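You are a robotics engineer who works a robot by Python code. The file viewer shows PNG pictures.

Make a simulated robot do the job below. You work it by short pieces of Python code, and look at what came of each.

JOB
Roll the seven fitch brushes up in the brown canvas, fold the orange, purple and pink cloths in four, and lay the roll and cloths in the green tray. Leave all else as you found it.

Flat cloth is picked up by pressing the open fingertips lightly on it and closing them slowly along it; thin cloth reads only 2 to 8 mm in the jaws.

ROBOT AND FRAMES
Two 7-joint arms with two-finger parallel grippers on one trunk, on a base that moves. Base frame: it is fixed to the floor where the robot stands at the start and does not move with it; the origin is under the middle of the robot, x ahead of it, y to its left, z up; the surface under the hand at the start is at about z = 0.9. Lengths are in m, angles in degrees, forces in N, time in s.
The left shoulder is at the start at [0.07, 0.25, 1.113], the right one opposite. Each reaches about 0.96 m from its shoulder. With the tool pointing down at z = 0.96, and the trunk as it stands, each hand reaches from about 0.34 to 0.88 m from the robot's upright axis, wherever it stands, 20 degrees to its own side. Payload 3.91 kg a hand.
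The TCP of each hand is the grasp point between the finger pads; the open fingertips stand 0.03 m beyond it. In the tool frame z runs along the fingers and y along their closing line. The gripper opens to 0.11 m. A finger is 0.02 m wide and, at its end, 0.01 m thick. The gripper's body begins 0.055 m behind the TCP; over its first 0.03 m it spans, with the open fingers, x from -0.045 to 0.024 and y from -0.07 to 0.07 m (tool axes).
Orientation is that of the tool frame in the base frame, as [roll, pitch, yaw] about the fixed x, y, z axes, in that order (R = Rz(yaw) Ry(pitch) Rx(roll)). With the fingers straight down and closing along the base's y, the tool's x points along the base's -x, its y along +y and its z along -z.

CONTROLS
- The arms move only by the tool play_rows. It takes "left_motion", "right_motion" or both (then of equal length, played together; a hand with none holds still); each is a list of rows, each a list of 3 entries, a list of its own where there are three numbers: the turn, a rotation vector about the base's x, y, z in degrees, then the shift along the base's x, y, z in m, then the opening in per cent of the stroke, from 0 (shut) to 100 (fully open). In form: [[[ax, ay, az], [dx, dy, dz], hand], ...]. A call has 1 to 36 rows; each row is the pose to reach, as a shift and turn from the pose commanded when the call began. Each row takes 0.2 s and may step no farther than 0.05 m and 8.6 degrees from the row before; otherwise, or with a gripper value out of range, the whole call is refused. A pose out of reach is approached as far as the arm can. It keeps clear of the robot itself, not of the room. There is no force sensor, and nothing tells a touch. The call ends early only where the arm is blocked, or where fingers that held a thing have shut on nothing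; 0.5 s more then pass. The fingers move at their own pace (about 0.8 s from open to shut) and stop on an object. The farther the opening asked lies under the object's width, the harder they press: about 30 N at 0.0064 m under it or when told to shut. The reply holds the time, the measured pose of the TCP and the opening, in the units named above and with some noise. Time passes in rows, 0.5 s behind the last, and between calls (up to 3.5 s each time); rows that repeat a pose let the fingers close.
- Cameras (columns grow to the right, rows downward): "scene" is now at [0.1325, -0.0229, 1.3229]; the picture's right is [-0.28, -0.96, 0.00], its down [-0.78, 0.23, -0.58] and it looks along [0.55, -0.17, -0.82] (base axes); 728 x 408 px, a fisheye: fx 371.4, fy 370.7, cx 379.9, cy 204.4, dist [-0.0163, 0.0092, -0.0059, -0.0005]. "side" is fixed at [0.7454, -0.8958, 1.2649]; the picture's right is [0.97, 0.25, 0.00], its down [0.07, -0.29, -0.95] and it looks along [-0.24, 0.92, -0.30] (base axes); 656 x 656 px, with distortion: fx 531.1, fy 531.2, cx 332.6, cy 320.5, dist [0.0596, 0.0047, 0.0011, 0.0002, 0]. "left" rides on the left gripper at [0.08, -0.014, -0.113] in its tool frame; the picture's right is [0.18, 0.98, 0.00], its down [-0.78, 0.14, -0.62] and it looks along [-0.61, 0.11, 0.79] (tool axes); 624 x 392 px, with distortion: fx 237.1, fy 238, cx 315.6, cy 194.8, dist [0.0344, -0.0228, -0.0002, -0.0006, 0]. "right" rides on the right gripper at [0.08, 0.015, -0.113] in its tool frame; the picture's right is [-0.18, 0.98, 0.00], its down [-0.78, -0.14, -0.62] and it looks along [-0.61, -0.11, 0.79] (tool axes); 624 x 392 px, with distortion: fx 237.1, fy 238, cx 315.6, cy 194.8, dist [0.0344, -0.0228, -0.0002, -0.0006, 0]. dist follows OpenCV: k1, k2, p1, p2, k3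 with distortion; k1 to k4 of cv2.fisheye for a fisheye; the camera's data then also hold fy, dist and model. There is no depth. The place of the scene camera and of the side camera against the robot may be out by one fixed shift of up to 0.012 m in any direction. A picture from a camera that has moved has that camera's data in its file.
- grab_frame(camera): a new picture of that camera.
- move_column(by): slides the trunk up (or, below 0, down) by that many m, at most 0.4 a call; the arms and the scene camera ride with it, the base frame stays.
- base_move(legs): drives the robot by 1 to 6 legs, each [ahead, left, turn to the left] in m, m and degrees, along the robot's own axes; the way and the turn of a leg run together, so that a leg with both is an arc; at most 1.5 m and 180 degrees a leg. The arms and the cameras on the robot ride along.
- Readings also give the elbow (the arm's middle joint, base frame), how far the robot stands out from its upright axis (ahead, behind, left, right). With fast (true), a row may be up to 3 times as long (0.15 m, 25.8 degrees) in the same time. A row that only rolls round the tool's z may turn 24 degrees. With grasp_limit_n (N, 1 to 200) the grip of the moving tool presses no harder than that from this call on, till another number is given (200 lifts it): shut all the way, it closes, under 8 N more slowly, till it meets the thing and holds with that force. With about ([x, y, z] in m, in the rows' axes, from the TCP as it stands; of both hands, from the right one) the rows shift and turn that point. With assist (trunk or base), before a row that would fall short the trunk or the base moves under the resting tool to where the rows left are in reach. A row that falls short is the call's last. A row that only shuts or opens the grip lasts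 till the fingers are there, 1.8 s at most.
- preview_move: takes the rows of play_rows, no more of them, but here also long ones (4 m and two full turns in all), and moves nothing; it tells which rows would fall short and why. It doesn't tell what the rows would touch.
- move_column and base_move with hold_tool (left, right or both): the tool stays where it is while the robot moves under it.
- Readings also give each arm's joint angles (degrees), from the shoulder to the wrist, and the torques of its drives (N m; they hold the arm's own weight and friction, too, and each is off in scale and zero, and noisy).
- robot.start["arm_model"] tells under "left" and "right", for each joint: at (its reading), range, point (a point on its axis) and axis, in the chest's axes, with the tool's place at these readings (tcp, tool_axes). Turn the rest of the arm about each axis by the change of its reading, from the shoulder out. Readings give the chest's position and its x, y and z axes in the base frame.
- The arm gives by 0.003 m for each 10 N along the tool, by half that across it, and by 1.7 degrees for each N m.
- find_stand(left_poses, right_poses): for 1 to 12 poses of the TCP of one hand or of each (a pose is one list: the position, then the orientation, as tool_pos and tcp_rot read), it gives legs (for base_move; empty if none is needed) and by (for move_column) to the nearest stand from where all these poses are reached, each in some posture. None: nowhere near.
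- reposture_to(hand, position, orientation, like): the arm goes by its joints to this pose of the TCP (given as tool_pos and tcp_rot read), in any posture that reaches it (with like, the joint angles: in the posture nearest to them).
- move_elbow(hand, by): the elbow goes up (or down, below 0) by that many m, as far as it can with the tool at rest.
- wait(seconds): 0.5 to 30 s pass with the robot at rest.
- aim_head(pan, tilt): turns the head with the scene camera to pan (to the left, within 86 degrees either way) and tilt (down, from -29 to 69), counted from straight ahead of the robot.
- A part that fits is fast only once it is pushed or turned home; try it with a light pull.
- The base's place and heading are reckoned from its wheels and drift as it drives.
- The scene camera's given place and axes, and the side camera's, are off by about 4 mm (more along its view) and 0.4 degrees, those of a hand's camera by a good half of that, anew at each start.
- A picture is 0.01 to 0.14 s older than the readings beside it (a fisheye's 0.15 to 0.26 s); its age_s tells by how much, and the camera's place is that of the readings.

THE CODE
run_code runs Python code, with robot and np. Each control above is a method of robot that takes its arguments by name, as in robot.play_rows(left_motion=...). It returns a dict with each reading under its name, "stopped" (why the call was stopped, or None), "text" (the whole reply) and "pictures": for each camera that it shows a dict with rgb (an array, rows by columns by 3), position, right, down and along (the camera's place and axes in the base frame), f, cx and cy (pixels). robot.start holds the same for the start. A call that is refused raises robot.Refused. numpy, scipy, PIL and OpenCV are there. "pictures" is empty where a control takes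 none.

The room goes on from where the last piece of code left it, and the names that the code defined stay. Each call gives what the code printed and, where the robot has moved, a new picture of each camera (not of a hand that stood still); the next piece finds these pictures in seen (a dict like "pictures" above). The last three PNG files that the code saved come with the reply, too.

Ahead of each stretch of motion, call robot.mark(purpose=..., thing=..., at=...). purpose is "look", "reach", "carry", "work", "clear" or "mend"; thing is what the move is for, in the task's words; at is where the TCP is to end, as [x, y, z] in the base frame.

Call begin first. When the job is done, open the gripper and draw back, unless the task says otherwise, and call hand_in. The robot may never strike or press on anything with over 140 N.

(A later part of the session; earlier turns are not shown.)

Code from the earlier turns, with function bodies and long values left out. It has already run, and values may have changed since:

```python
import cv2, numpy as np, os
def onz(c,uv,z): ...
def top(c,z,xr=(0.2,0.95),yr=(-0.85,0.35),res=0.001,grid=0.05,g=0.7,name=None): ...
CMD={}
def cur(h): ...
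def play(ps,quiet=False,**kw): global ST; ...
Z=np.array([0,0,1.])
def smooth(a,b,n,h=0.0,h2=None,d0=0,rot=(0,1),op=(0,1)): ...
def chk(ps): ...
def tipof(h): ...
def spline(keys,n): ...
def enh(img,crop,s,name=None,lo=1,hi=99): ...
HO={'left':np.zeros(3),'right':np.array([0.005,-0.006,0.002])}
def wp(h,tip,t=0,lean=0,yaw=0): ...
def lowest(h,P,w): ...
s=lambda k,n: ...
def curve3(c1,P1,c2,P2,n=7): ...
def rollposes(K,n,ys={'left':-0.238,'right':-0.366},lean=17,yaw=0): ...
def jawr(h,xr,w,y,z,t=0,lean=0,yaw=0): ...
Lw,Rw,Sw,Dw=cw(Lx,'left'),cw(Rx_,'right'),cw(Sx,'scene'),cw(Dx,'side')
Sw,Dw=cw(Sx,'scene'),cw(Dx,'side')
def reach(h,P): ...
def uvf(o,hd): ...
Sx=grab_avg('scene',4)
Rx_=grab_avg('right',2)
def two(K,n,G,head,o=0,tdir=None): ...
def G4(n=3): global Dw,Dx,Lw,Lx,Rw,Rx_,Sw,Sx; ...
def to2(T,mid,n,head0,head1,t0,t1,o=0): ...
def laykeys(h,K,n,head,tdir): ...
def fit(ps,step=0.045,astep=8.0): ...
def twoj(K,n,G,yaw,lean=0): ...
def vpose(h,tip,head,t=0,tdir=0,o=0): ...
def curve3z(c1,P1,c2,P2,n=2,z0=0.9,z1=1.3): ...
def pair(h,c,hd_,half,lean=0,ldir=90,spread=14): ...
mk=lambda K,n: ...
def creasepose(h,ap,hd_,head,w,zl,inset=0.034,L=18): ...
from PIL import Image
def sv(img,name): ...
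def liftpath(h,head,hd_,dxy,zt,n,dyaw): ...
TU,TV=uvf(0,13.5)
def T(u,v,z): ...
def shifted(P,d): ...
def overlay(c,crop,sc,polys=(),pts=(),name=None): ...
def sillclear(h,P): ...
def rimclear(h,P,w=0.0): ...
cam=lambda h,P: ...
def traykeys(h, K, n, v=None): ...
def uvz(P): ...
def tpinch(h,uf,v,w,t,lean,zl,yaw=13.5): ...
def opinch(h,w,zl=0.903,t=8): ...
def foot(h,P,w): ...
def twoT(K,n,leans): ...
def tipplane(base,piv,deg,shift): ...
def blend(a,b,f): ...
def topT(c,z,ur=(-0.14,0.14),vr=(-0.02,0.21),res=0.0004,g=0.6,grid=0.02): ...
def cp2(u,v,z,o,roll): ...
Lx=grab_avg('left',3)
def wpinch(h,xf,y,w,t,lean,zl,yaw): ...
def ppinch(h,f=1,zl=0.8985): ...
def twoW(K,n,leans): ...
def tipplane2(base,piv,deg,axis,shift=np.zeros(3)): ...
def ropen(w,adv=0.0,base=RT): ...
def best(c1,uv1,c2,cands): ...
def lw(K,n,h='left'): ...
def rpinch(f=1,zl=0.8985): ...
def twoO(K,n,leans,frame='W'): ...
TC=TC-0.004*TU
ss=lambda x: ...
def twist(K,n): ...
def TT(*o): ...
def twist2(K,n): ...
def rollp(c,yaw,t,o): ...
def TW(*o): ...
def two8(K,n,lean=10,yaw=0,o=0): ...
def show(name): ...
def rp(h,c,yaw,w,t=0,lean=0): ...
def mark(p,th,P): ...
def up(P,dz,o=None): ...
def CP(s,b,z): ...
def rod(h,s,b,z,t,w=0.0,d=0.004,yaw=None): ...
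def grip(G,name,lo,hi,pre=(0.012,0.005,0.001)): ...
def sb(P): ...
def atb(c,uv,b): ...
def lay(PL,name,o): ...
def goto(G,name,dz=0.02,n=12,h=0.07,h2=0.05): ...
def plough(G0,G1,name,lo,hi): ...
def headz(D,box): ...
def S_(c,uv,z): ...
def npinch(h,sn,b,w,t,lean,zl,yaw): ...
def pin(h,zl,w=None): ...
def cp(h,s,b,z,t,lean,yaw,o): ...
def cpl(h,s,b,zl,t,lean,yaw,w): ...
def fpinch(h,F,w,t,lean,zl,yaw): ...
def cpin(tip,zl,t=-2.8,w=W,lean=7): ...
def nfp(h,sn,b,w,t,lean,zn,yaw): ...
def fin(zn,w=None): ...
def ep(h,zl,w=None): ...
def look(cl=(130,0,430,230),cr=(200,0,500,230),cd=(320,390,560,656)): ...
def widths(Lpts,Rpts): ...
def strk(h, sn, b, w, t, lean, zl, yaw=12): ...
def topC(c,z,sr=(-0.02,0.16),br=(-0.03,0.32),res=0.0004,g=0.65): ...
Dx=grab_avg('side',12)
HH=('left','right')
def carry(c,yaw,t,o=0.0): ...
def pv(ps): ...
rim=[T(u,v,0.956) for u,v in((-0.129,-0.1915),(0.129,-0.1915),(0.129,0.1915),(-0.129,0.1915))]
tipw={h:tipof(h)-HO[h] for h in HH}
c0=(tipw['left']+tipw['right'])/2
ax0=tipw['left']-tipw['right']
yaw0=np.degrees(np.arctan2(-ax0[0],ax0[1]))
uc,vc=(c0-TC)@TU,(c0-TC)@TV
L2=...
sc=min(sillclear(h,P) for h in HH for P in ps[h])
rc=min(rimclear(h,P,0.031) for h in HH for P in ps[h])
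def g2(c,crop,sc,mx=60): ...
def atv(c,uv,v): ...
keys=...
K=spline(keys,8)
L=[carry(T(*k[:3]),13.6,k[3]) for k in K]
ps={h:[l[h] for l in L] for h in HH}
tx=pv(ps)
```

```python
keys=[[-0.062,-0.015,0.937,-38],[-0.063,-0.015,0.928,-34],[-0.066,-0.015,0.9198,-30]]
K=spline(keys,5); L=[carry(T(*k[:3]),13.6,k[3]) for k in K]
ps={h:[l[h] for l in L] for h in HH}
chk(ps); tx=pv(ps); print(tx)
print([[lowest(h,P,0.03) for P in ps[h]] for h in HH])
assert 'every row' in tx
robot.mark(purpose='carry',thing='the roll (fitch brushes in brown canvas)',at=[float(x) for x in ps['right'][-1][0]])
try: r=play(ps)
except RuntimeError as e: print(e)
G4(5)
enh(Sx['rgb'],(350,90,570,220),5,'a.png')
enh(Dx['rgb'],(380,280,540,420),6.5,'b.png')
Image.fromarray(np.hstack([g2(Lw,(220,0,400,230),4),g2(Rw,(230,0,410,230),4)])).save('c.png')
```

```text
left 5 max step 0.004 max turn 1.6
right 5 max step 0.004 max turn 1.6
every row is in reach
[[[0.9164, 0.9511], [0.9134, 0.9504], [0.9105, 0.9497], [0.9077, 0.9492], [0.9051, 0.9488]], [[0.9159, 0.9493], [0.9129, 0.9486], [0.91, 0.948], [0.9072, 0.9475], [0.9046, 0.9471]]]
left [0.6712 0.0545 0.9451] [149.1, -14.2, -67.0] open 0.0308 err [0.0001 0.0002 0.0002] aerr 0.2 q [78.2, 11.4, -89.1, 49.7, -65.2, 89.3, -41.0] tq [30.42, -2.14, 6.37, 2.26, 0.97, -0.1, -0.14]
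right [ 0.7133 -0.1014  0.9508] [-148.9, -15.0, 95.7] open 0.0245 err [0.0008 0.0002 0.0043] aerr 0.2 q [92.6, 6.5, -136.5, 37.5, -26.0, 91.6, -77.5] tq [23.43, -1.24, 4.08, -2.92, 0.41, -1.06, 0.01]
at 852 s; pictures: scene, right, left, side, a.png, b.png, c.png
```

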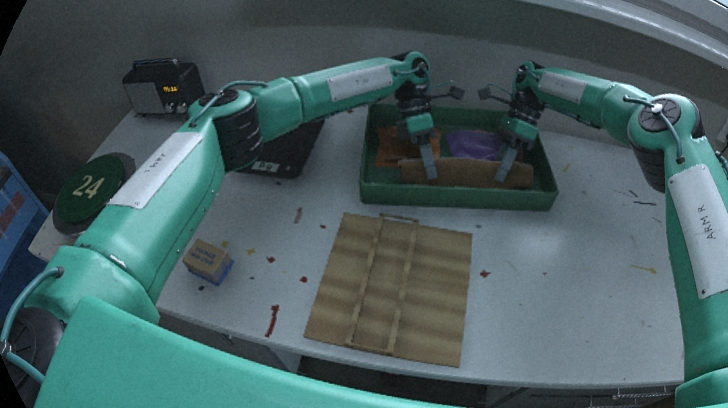

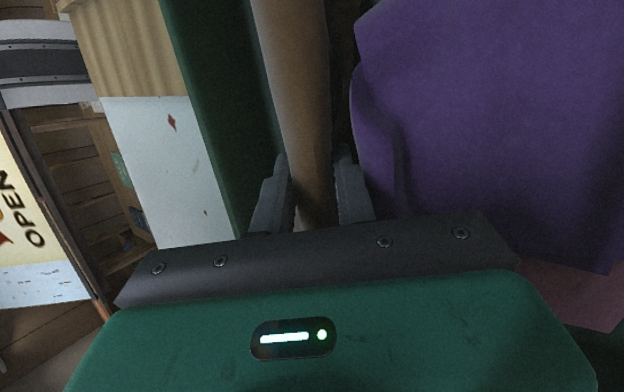

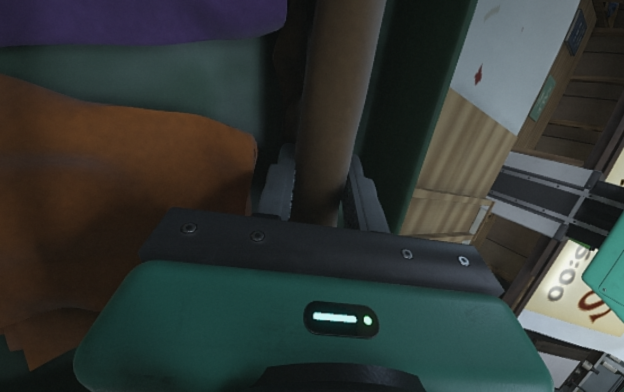

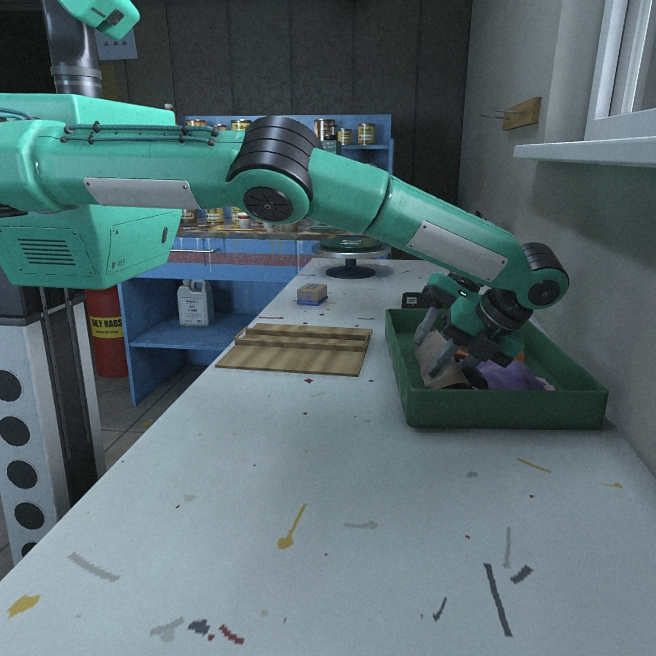

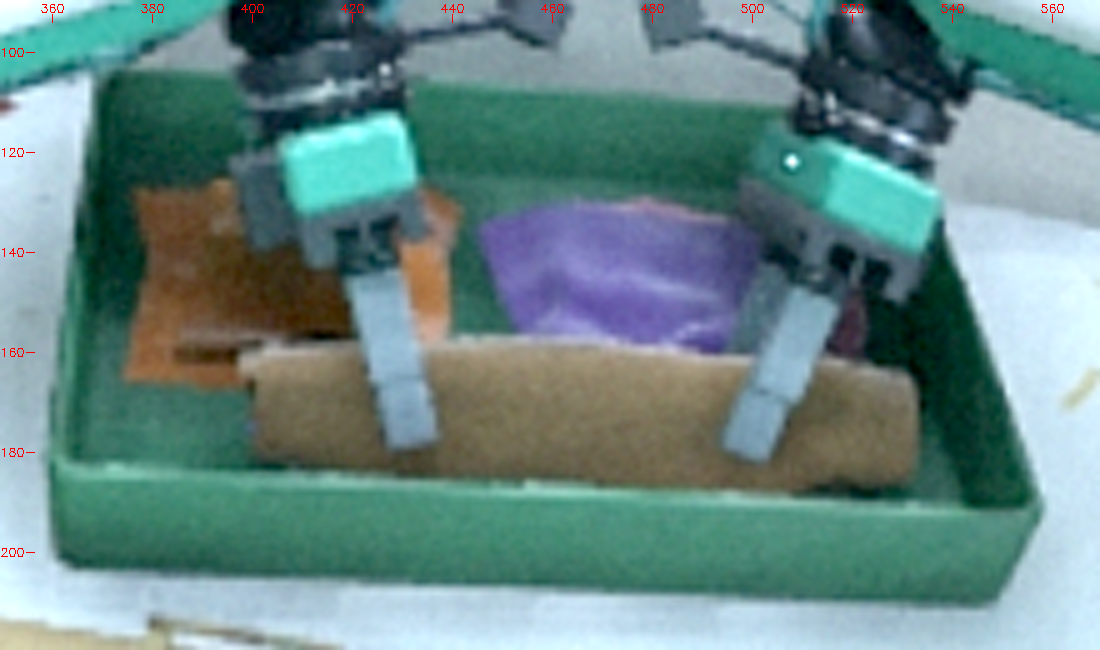

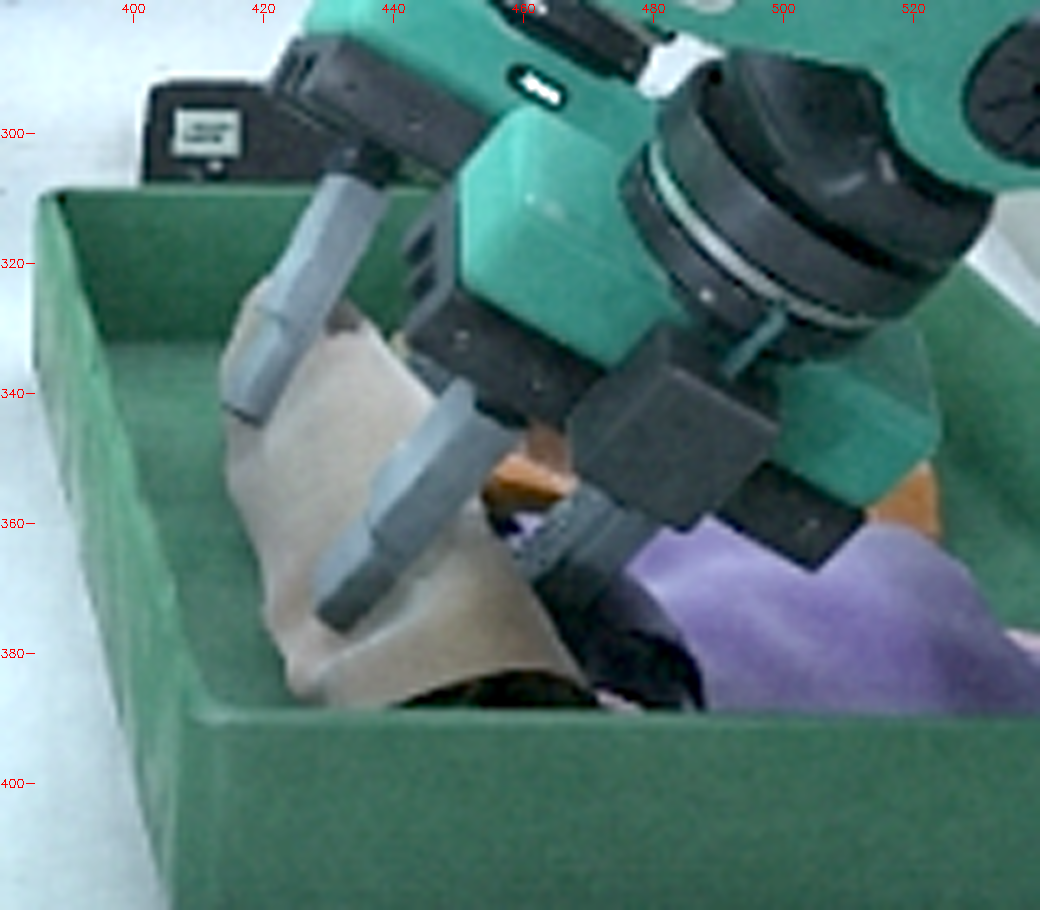

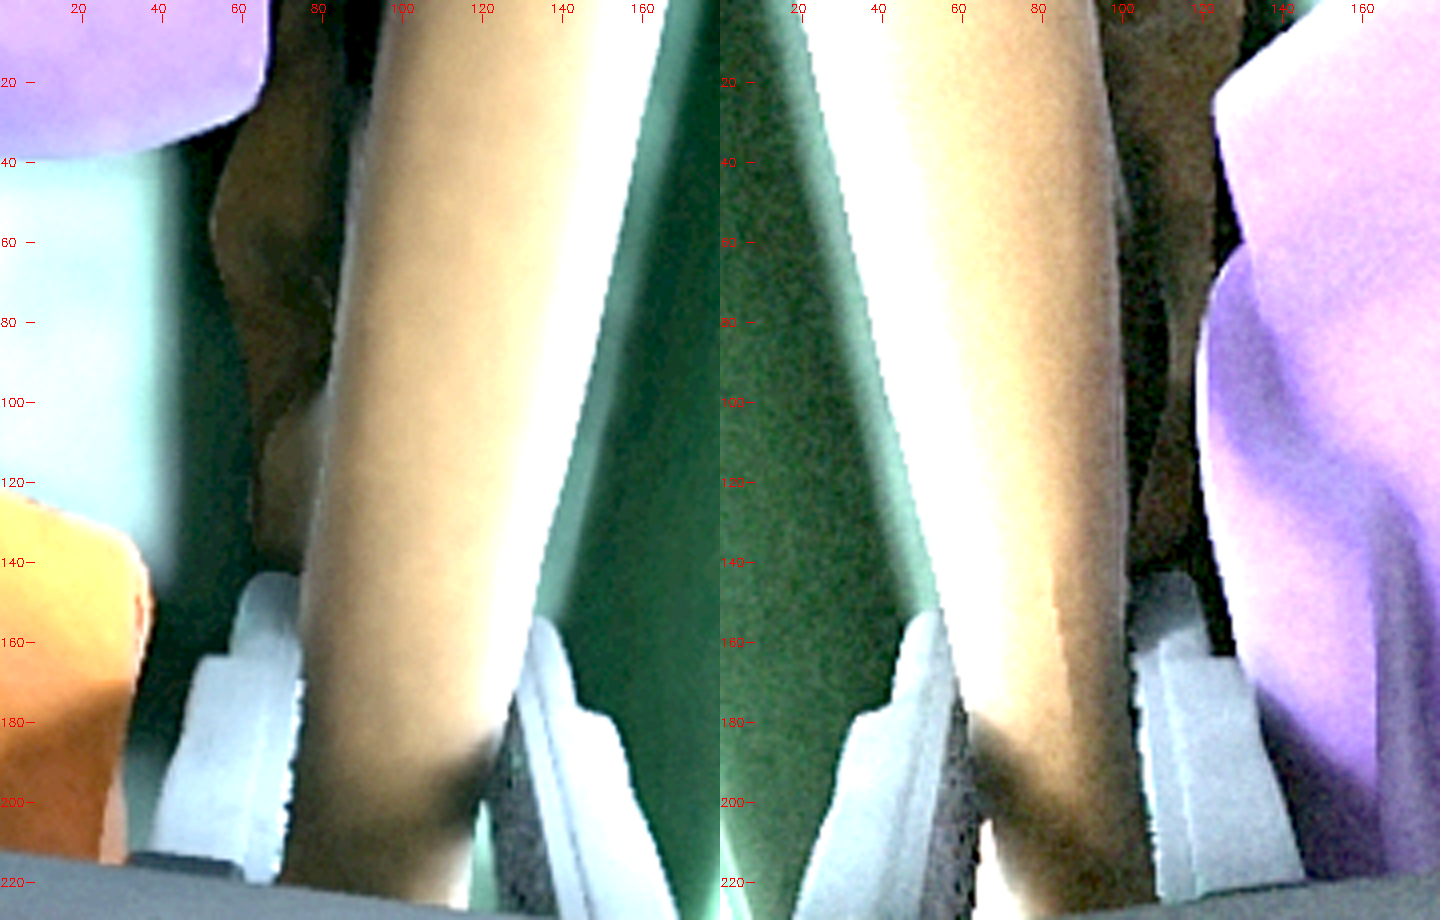

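```python
ps={}
for h,w0,dz0 in (('left',0.031,0.0),('right',0.0245,0.004)):
    p,R,_=cur(h); ax=-R[:,2]; L=[]
    for dw,dz,da in ((0.005,0.001,0),(0.013,0.003,0),(0.021,0.005,0.002),(0.024,0.006,0.012),(0.024,0.008,0.027)):
        L.append((p+Z*(dz+dz0)+ax*da,R,(w0+dw)/0.0011))
    sgn=1 if h=='left' else -1
    E=wp(h,T(-0.055,-0.015+sgn*0.092,1.0),-10,17,13.6)+(L[-1][2],)
    mid=blend(L[-1],E,0.5); 
    L+=[blend(L[-1],E,f) for f in (0.25,0.55,0.85,1.0)]
    ps[h]=L
chk(ps); tx=pv(ps); print(tx)
sc=min(sillclear(h,P) for h in HH for P in ps[h]); rc=min(rimclear(h,P,P[2]*0.0011) for h in HH for P in ps[h]); print(sc,rc)
for h in HH: print([(round(float((P[0]+0.03*P[1][:,2]-HO[h]-TC)@TU),3),lowest(h,P,P[2]*0.0011)[0]) for P in ps[h]])
assert 'every row' in tx and sc>0.025 and rc>0.008
robot.mark(purpose='clear',thing='the roll (fitch brushes in brown canvas)',at=[float(x) for x in ps['right'][-1][0]])
try: r=play(ps)
except RuntimeError as e: print(e)
G4(5)
enh(Sx['rgb'],(350,90,570,220),5,'a.png')
enh(Dx['rgb'],(380,280,560,420),6,'b.png')
Image.fromarray(np.hstack([enh(Lx['rgb'],(130,0,480,260),2.3),enh(Rx_['rgb'],(150,0,500,260),2.3)])).save('c.png')
```

```text
left 9 max step 0.017 max turn 5.9
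right 9 max step 0.017 max turn 6.0
every row is in reach
0.0170187496087607 0.027858028133574467
[(-0.066, 0.9046), (-0.066, 0.9046), (-0.065, 0.9063), (-0.06, 0.9149), (-0.053, 0.9294), (-0.054, 0.9445), (-0.054, 0.9628), (-0.055, 0.9813), (-0.055, 0.9906)]
[(-0.066, 0.9097), (-0.066, 0.9097), (-0.065, 0.9114), (-0.06, 0.9199), (-0.053, 0.9342), (-0.053, 0.9483), (-0.054, 0.9653), (-0.055, 0.9825), (-0.055, 0.9912)]
Traceback (most recent call last):
  File "code382", line 14, in <module>
    assert 'every row' in tx and sc>0.025 and rc>0.008
           ^^^^^^^^^^^^^^^^^^^^^^^^^^^^^^^^^^^^^^^^^^^
AssertionError
at 852 s; pictures: scene, side
```

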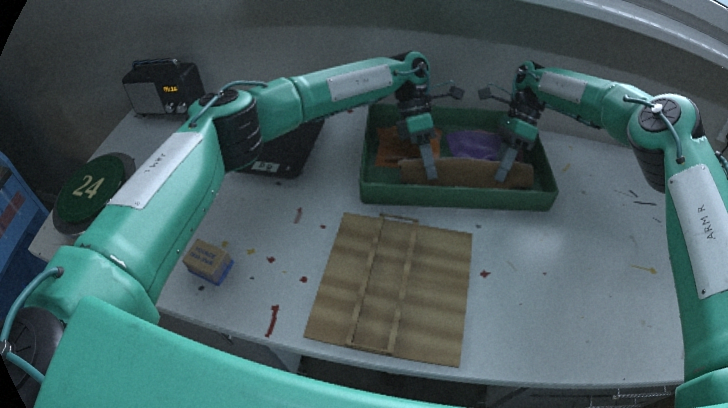

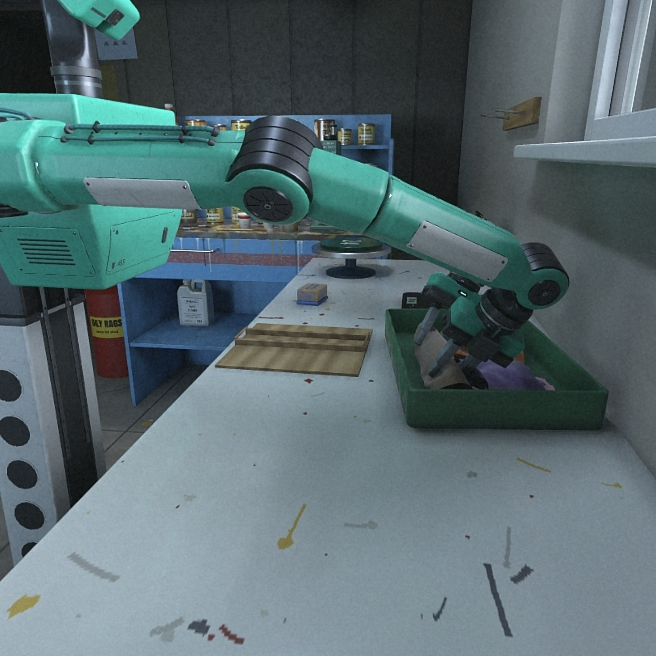

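```python
for h in HH:
    L=ps[h][:5]; sgn=1 if h=='left' else -1
    E=wp(h,T(-0.072,-0.015+sgn*0.092,0.995),0,17,13.6)+(L[-1][2],)
    ps[h]=L+[blend(L[-1],E,f) for f in (0.2,0.42,0.66,0.88,1.0)]
chk(ps); tx=pv(ps); print(tx)
sc=min(sillclear(h,P) for h in HH for P in ps[h]); rc=min(rimclear(h,P,P[2]*0.0011) for h in HH for P in ps[h]); print(sc,rc)
assert 'every row' in tx and sc>0.025 and rc>0.008
robot.mark(purpose='clear',thing='the roll (fitch brushes in brown canvas)',at=[float(x) for x in ps['right'][-1][0]])
try: r=play(ps)
except RuntimeError as e: print(e)
G4(5)
enh(Sx['rgb'],(350,90,570,220),5,'a.png')
enh(Dx['rgb'],(380,280,560,420),6,'b.png')
Image.fromarray(np.hstack([enh(Lx['rgb'],(130,0,480,260),2.3),enh(Rx_['rgb'],(150,0,500,260),2.3)])).save('c.png')
```

```text
left 10 max step 0.017 max turn 7.1
right 10 max step 0.017 max turn 7.2
every row is in reach
0.03558563694392121 0.027858028133574467
left [0.6452 0.0728 1.0241] [179.8, -17.1, -76.2] open 0.0547 err [-0.0009  0.0001  0.0004] aerr 0.3 q [87.9, 26.9, -92.1, 86.1, -84.7, 71.0, -24.5] tq [27.4, 1.34, 8.57, 0.96, 0.12, -0.23, -0.01]
right [ 0.6971 -0.1292  1.0261] [-179.8, -17.0, 103.5] open 0.0485 err [-0.001   0.0001  0.0004] aerr 0.2 q [107.4, 29.0, -124.5, 79.6, -52.9, 59.5, -62.6] tq [24.73, -0.45, 8.47, -2.74, 0.29, -0.32, 0.01]
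at 855 s; pictures: scene, right, left, side, a.png, b.png, c.png
```

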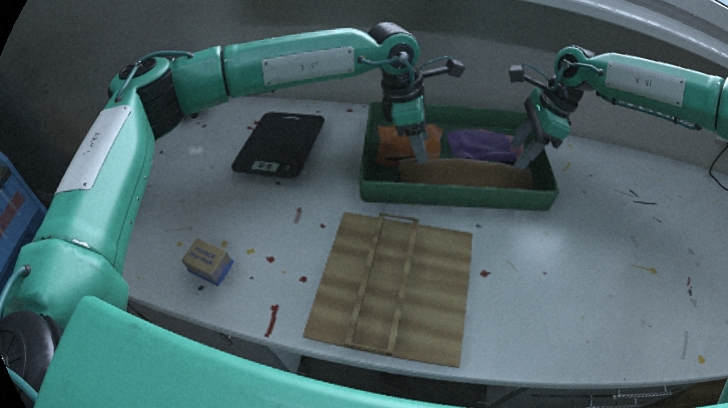

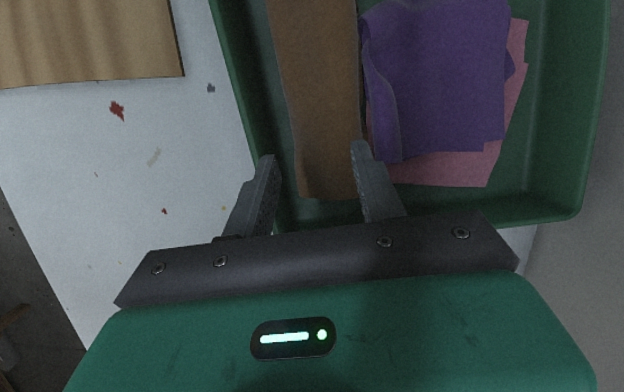

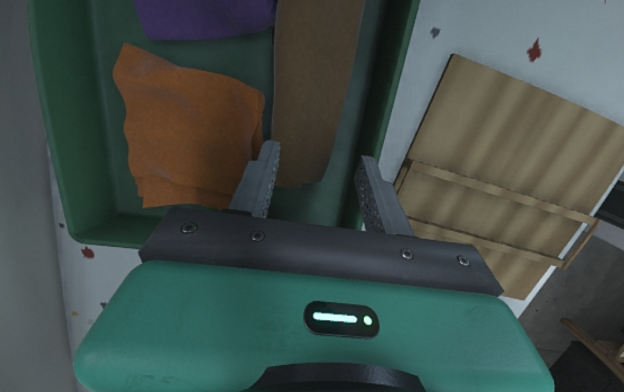

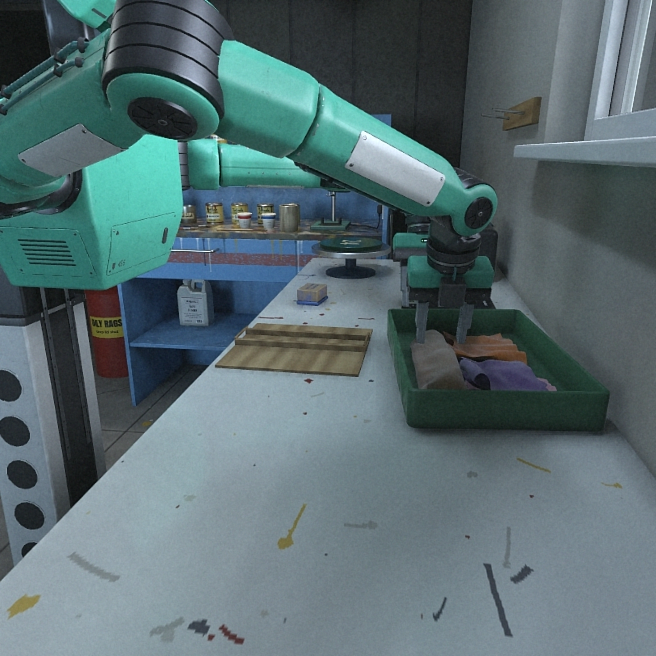

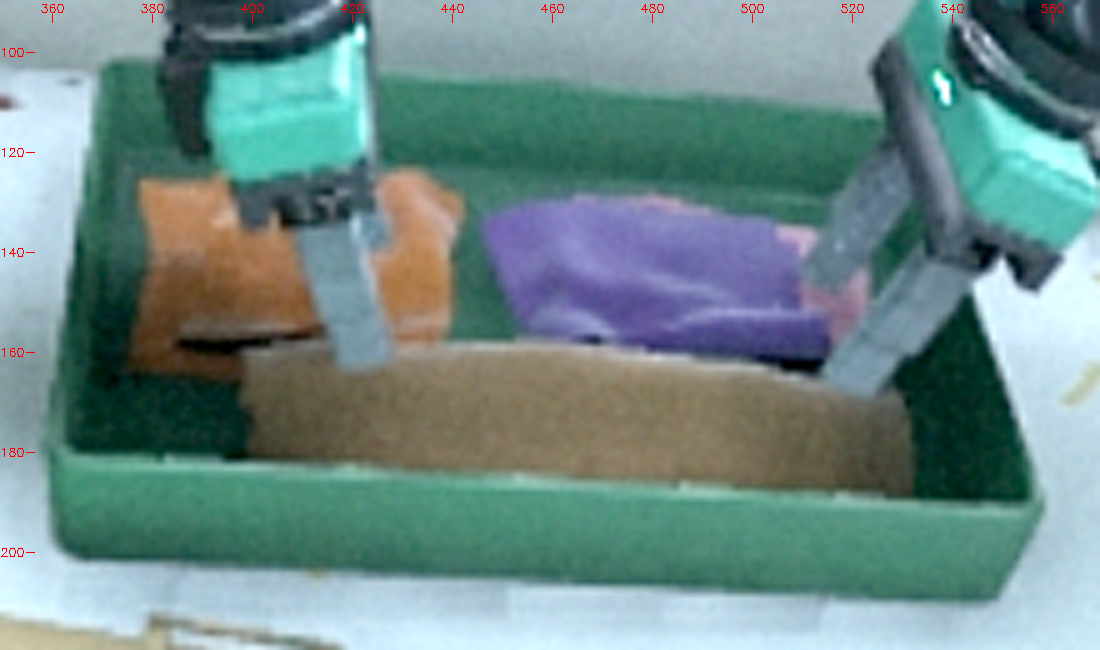

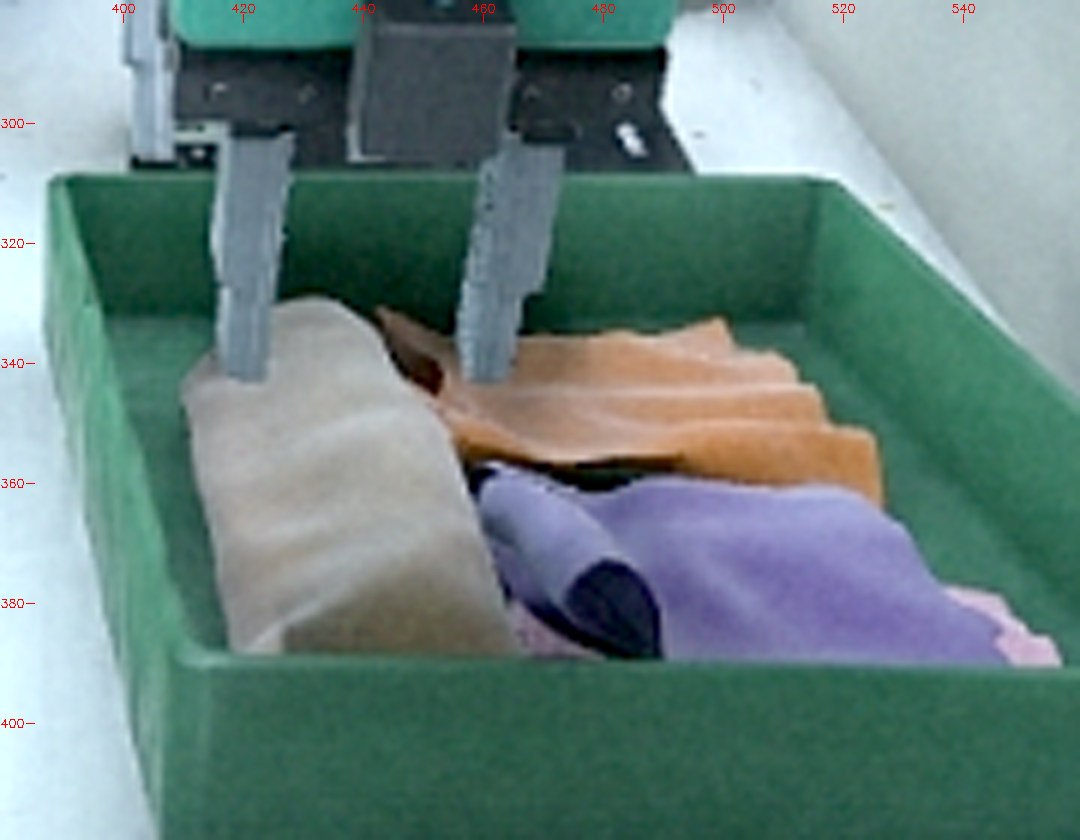

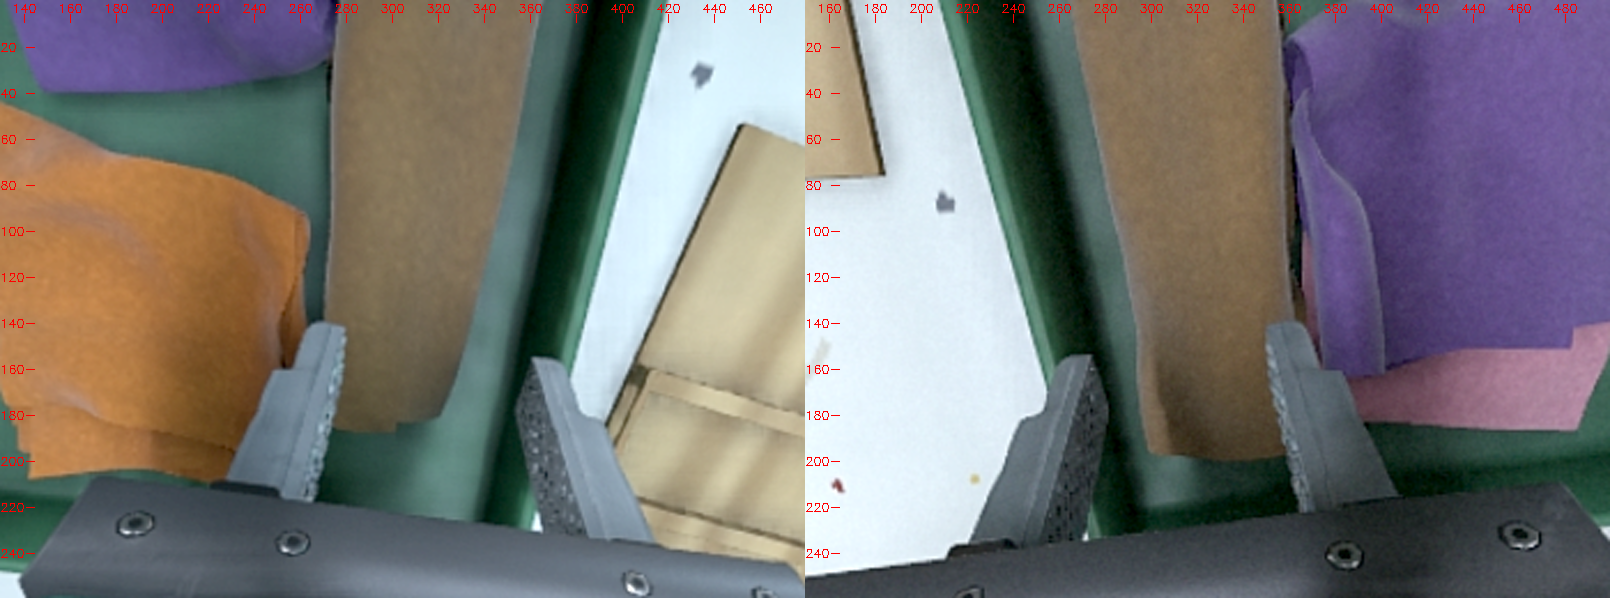

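```python
G4(8)
A_=np.asarray(topT(Lw,0.915,ur=(-0.135,0.135),vr=(-0.02,0.2),res=0.0004)); B_=np.asarray(topT(Rw,0.915,ur=(-0.135,0.135),vr=(-0.2,0.02),res=0.0004))
Image.fromarray(np.hstack([A_,B_])).save('a.png')
enh(Rx_['rgb'],(340,0,540,200),5,'b.png')
enh(Dx['rgb'],(430,320,570,400),8,'c.png')
```

```text
at 855 s; pictures: a.png, b.png, c.png
```

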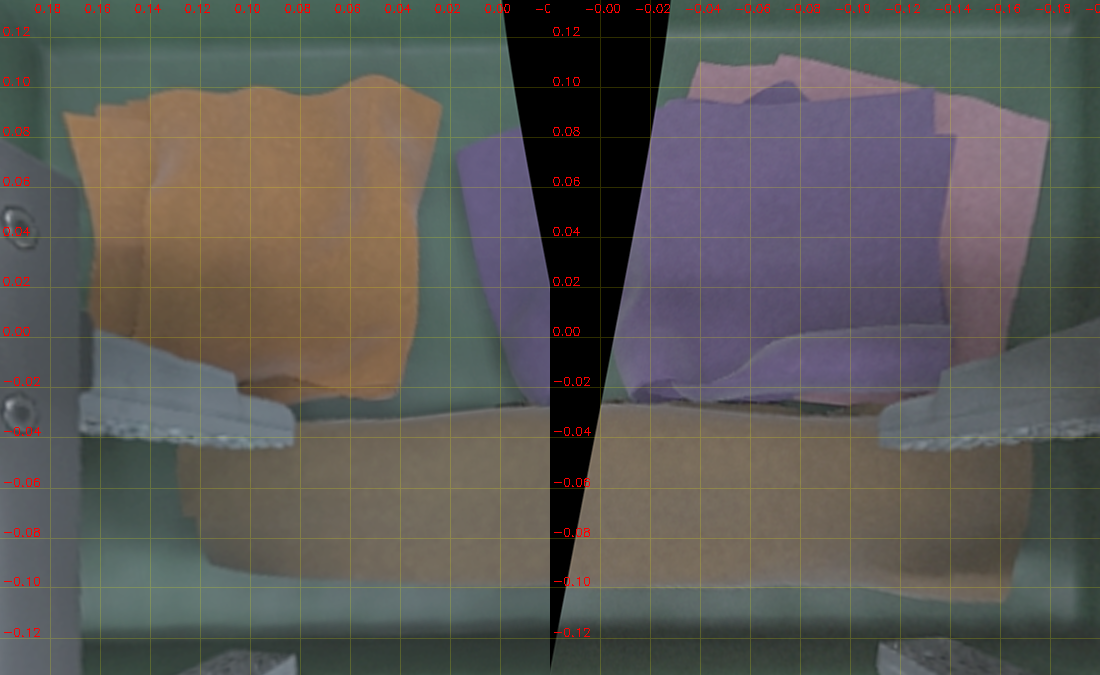

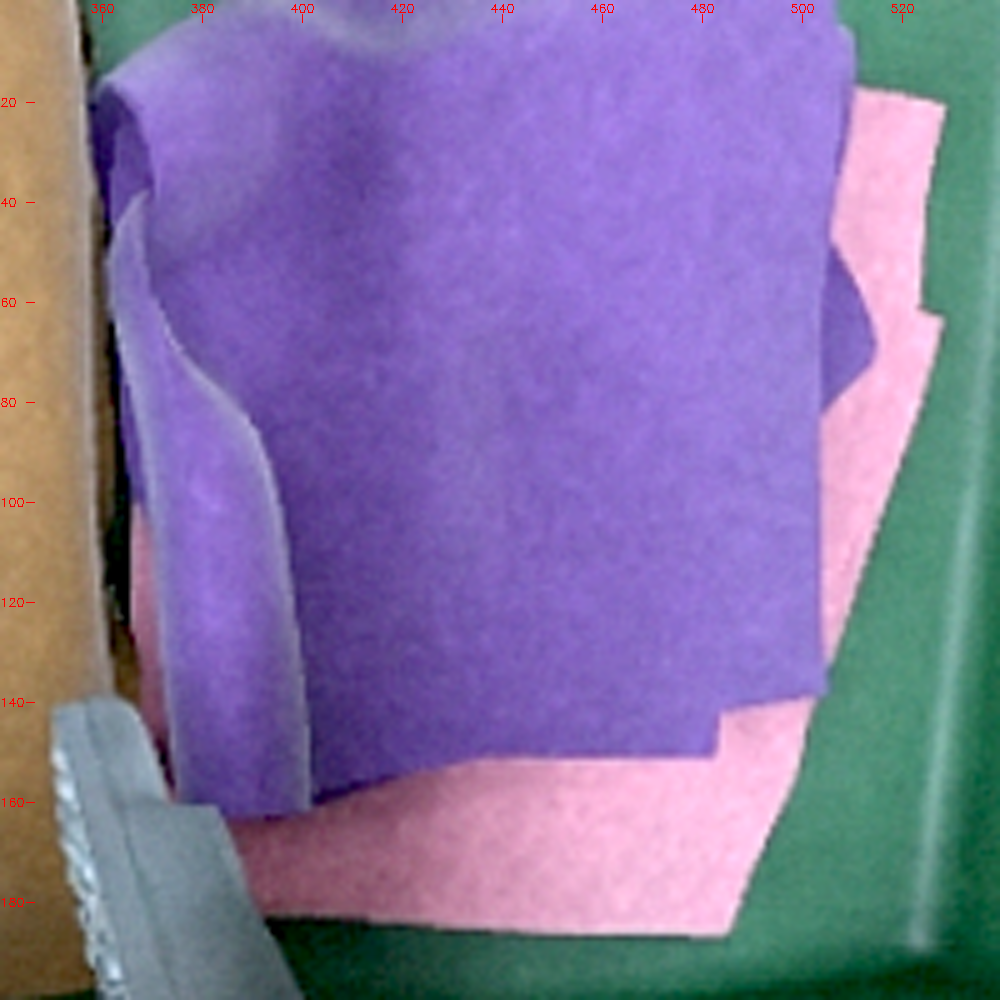

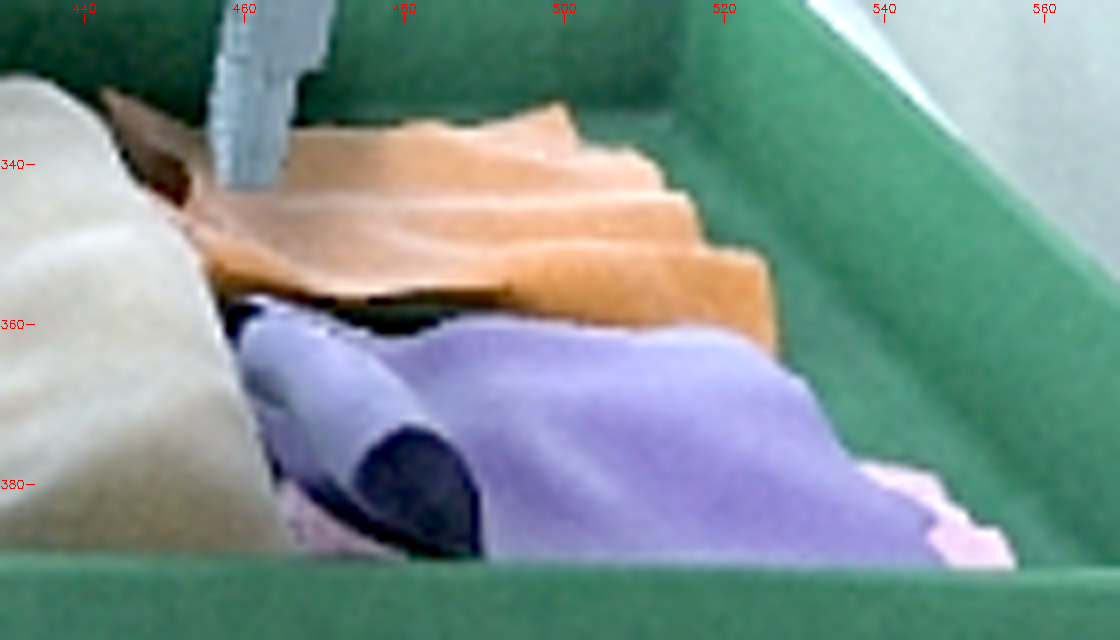

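```python
print('arch top',TT((Dw,(480,372.8)),(Rw,(386,162.5))))
print('arch near',TT((Dw,(473,378)),(Rw,(375,160))))
print('arch far',TT((Dw,(488,380)),(Rw,(401,161))))
print('purple far right corner',TT((Dw,(546.5,384)),(Rw,(504.5,138))))
print('near-left',TT((Dw,(461,357)),(Rw,(362,16))))
s0=robot.start['pictures']
im=top(s0['scene'],0.899,xr=(0.28,0.95),yr=(-0.95,0.35),res=0.001,name='a.png')
```

```text
arch top (array([-0.014, -0.13 ,  0.949]), [0.0025, 0.0025])
arch near (array([-0.023, -0.129,  0.94 ]), [0.0017, 0.0017])
arch far (array([-0.001, -0.133,  0.939]), [0.0007, 0.0007])
purple far right corner (array([ 0.089, -0.129,  0.932]), [0.0005, 0.0005])
near-left (array([-0.019, -0.017,  0.93 ]), [0.0048, 0.0048])
at 855 s; pictures: a.png
```

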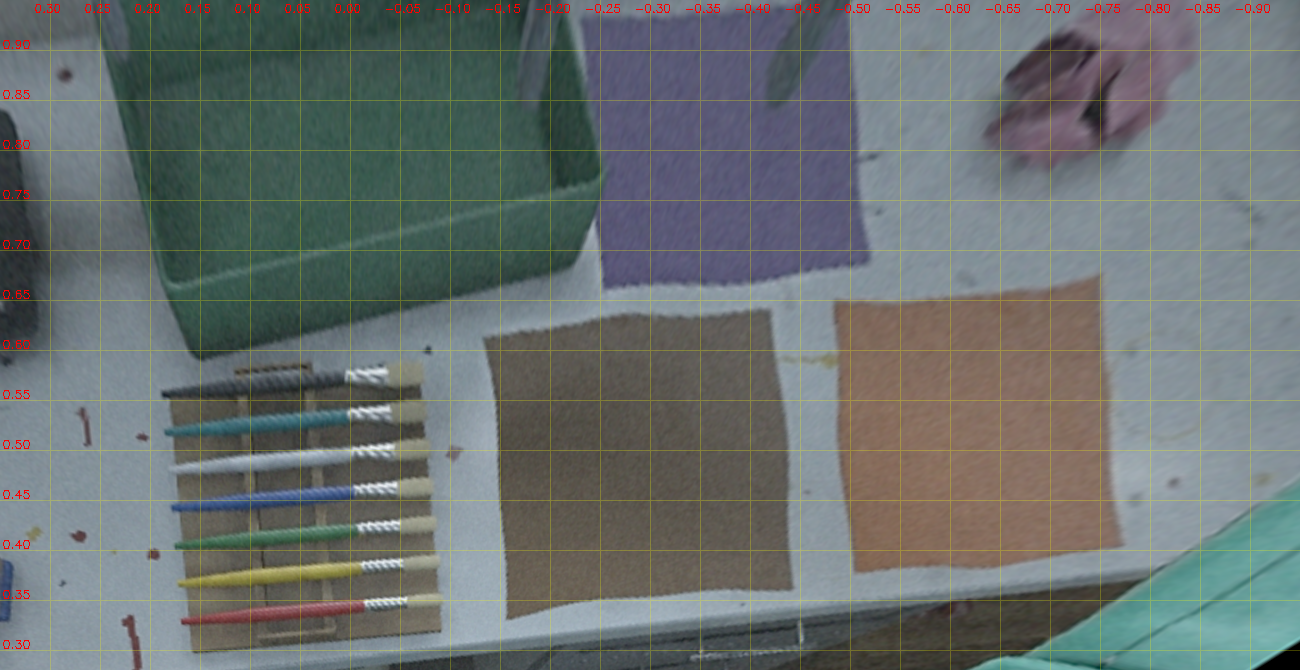

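```python
ps={}
for h in HH:
    sgn=1 if h=='left' else -1
    E=wp(h,T(-0.21,-0.015+sgn*0.16,1.07),6,12,12)+(100.0,)
    ps[h]=smooth(cur(h),E,8,h=0.02,h2=0.0,op=(0,0.7))
ps=fit(ps); chk(ps); tx=pv(ps); print(tx)
sc=min(sillclear(h,P) for h in HH for P in ps[h]); rc=min(rimclear(h,P,P[2]*0.0011) for h in HH for P in ps[h]); print(sc,rc)
assert 'every row' in tx and sc>0.025 and rc>0.015
robot.mark(purpose='clear',thing='green tray with the roll and cloths',at=[float(x) for x in ps['right'][-1][0]])
r=play(ps,grasp_limit_n=200)
G4(6)
enh(Sx['rgb'],(340,85,580,225),4.8,'a.png')
s0=robot.start['pictures']['side']
Image.fromarray(np.vstack([enh(s0['rgb'],(190,230,640,450),2.4),enh(Dx['rgb'],(190,230,640,450),2.4)])).save('b.png')
Image.fromarray(np.hstack([enh(Lx['rgb'],(0,0,380,260),2.2),enh(Rx_['rgb'],(244,0,624,260),2.2)])).save('c.png')
```

```text
left 8 max step 0.028 max turn 1.0
right 8 max step 0.028 max turn 1.0
every row is in reach
0.09116279450081499 0.04903776230930564
left [0.4932 0.1033 1.0996] [-174.0, -11.9, -79.2] open 0.1096 err [-0.0006 -0.0002  0.0004] aerr 0.1 q [98.0, 40.2, -92.5, 119.0, -88.3, 76.9, -5.5] tq [21.31, -1.11, 8.26, -0.02, -0.11, -0.26, -0.02]
right [ 0.5758 -0.226   1.102 ] [173.9, -11.9, 103.1] open 0.11 err [-0.0003 -0.0001  0.0008] aerr 0.2 q [121.7, 51.9, -123.5, 111.9, -70.6, 63.5, -45.4] tq [17.1, -5.85, 9.47, -2.2, 0.28, -0.22, 0.02]
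at 857 s; pictures: scene, right, left, side, a.png, b.png, c.png
```

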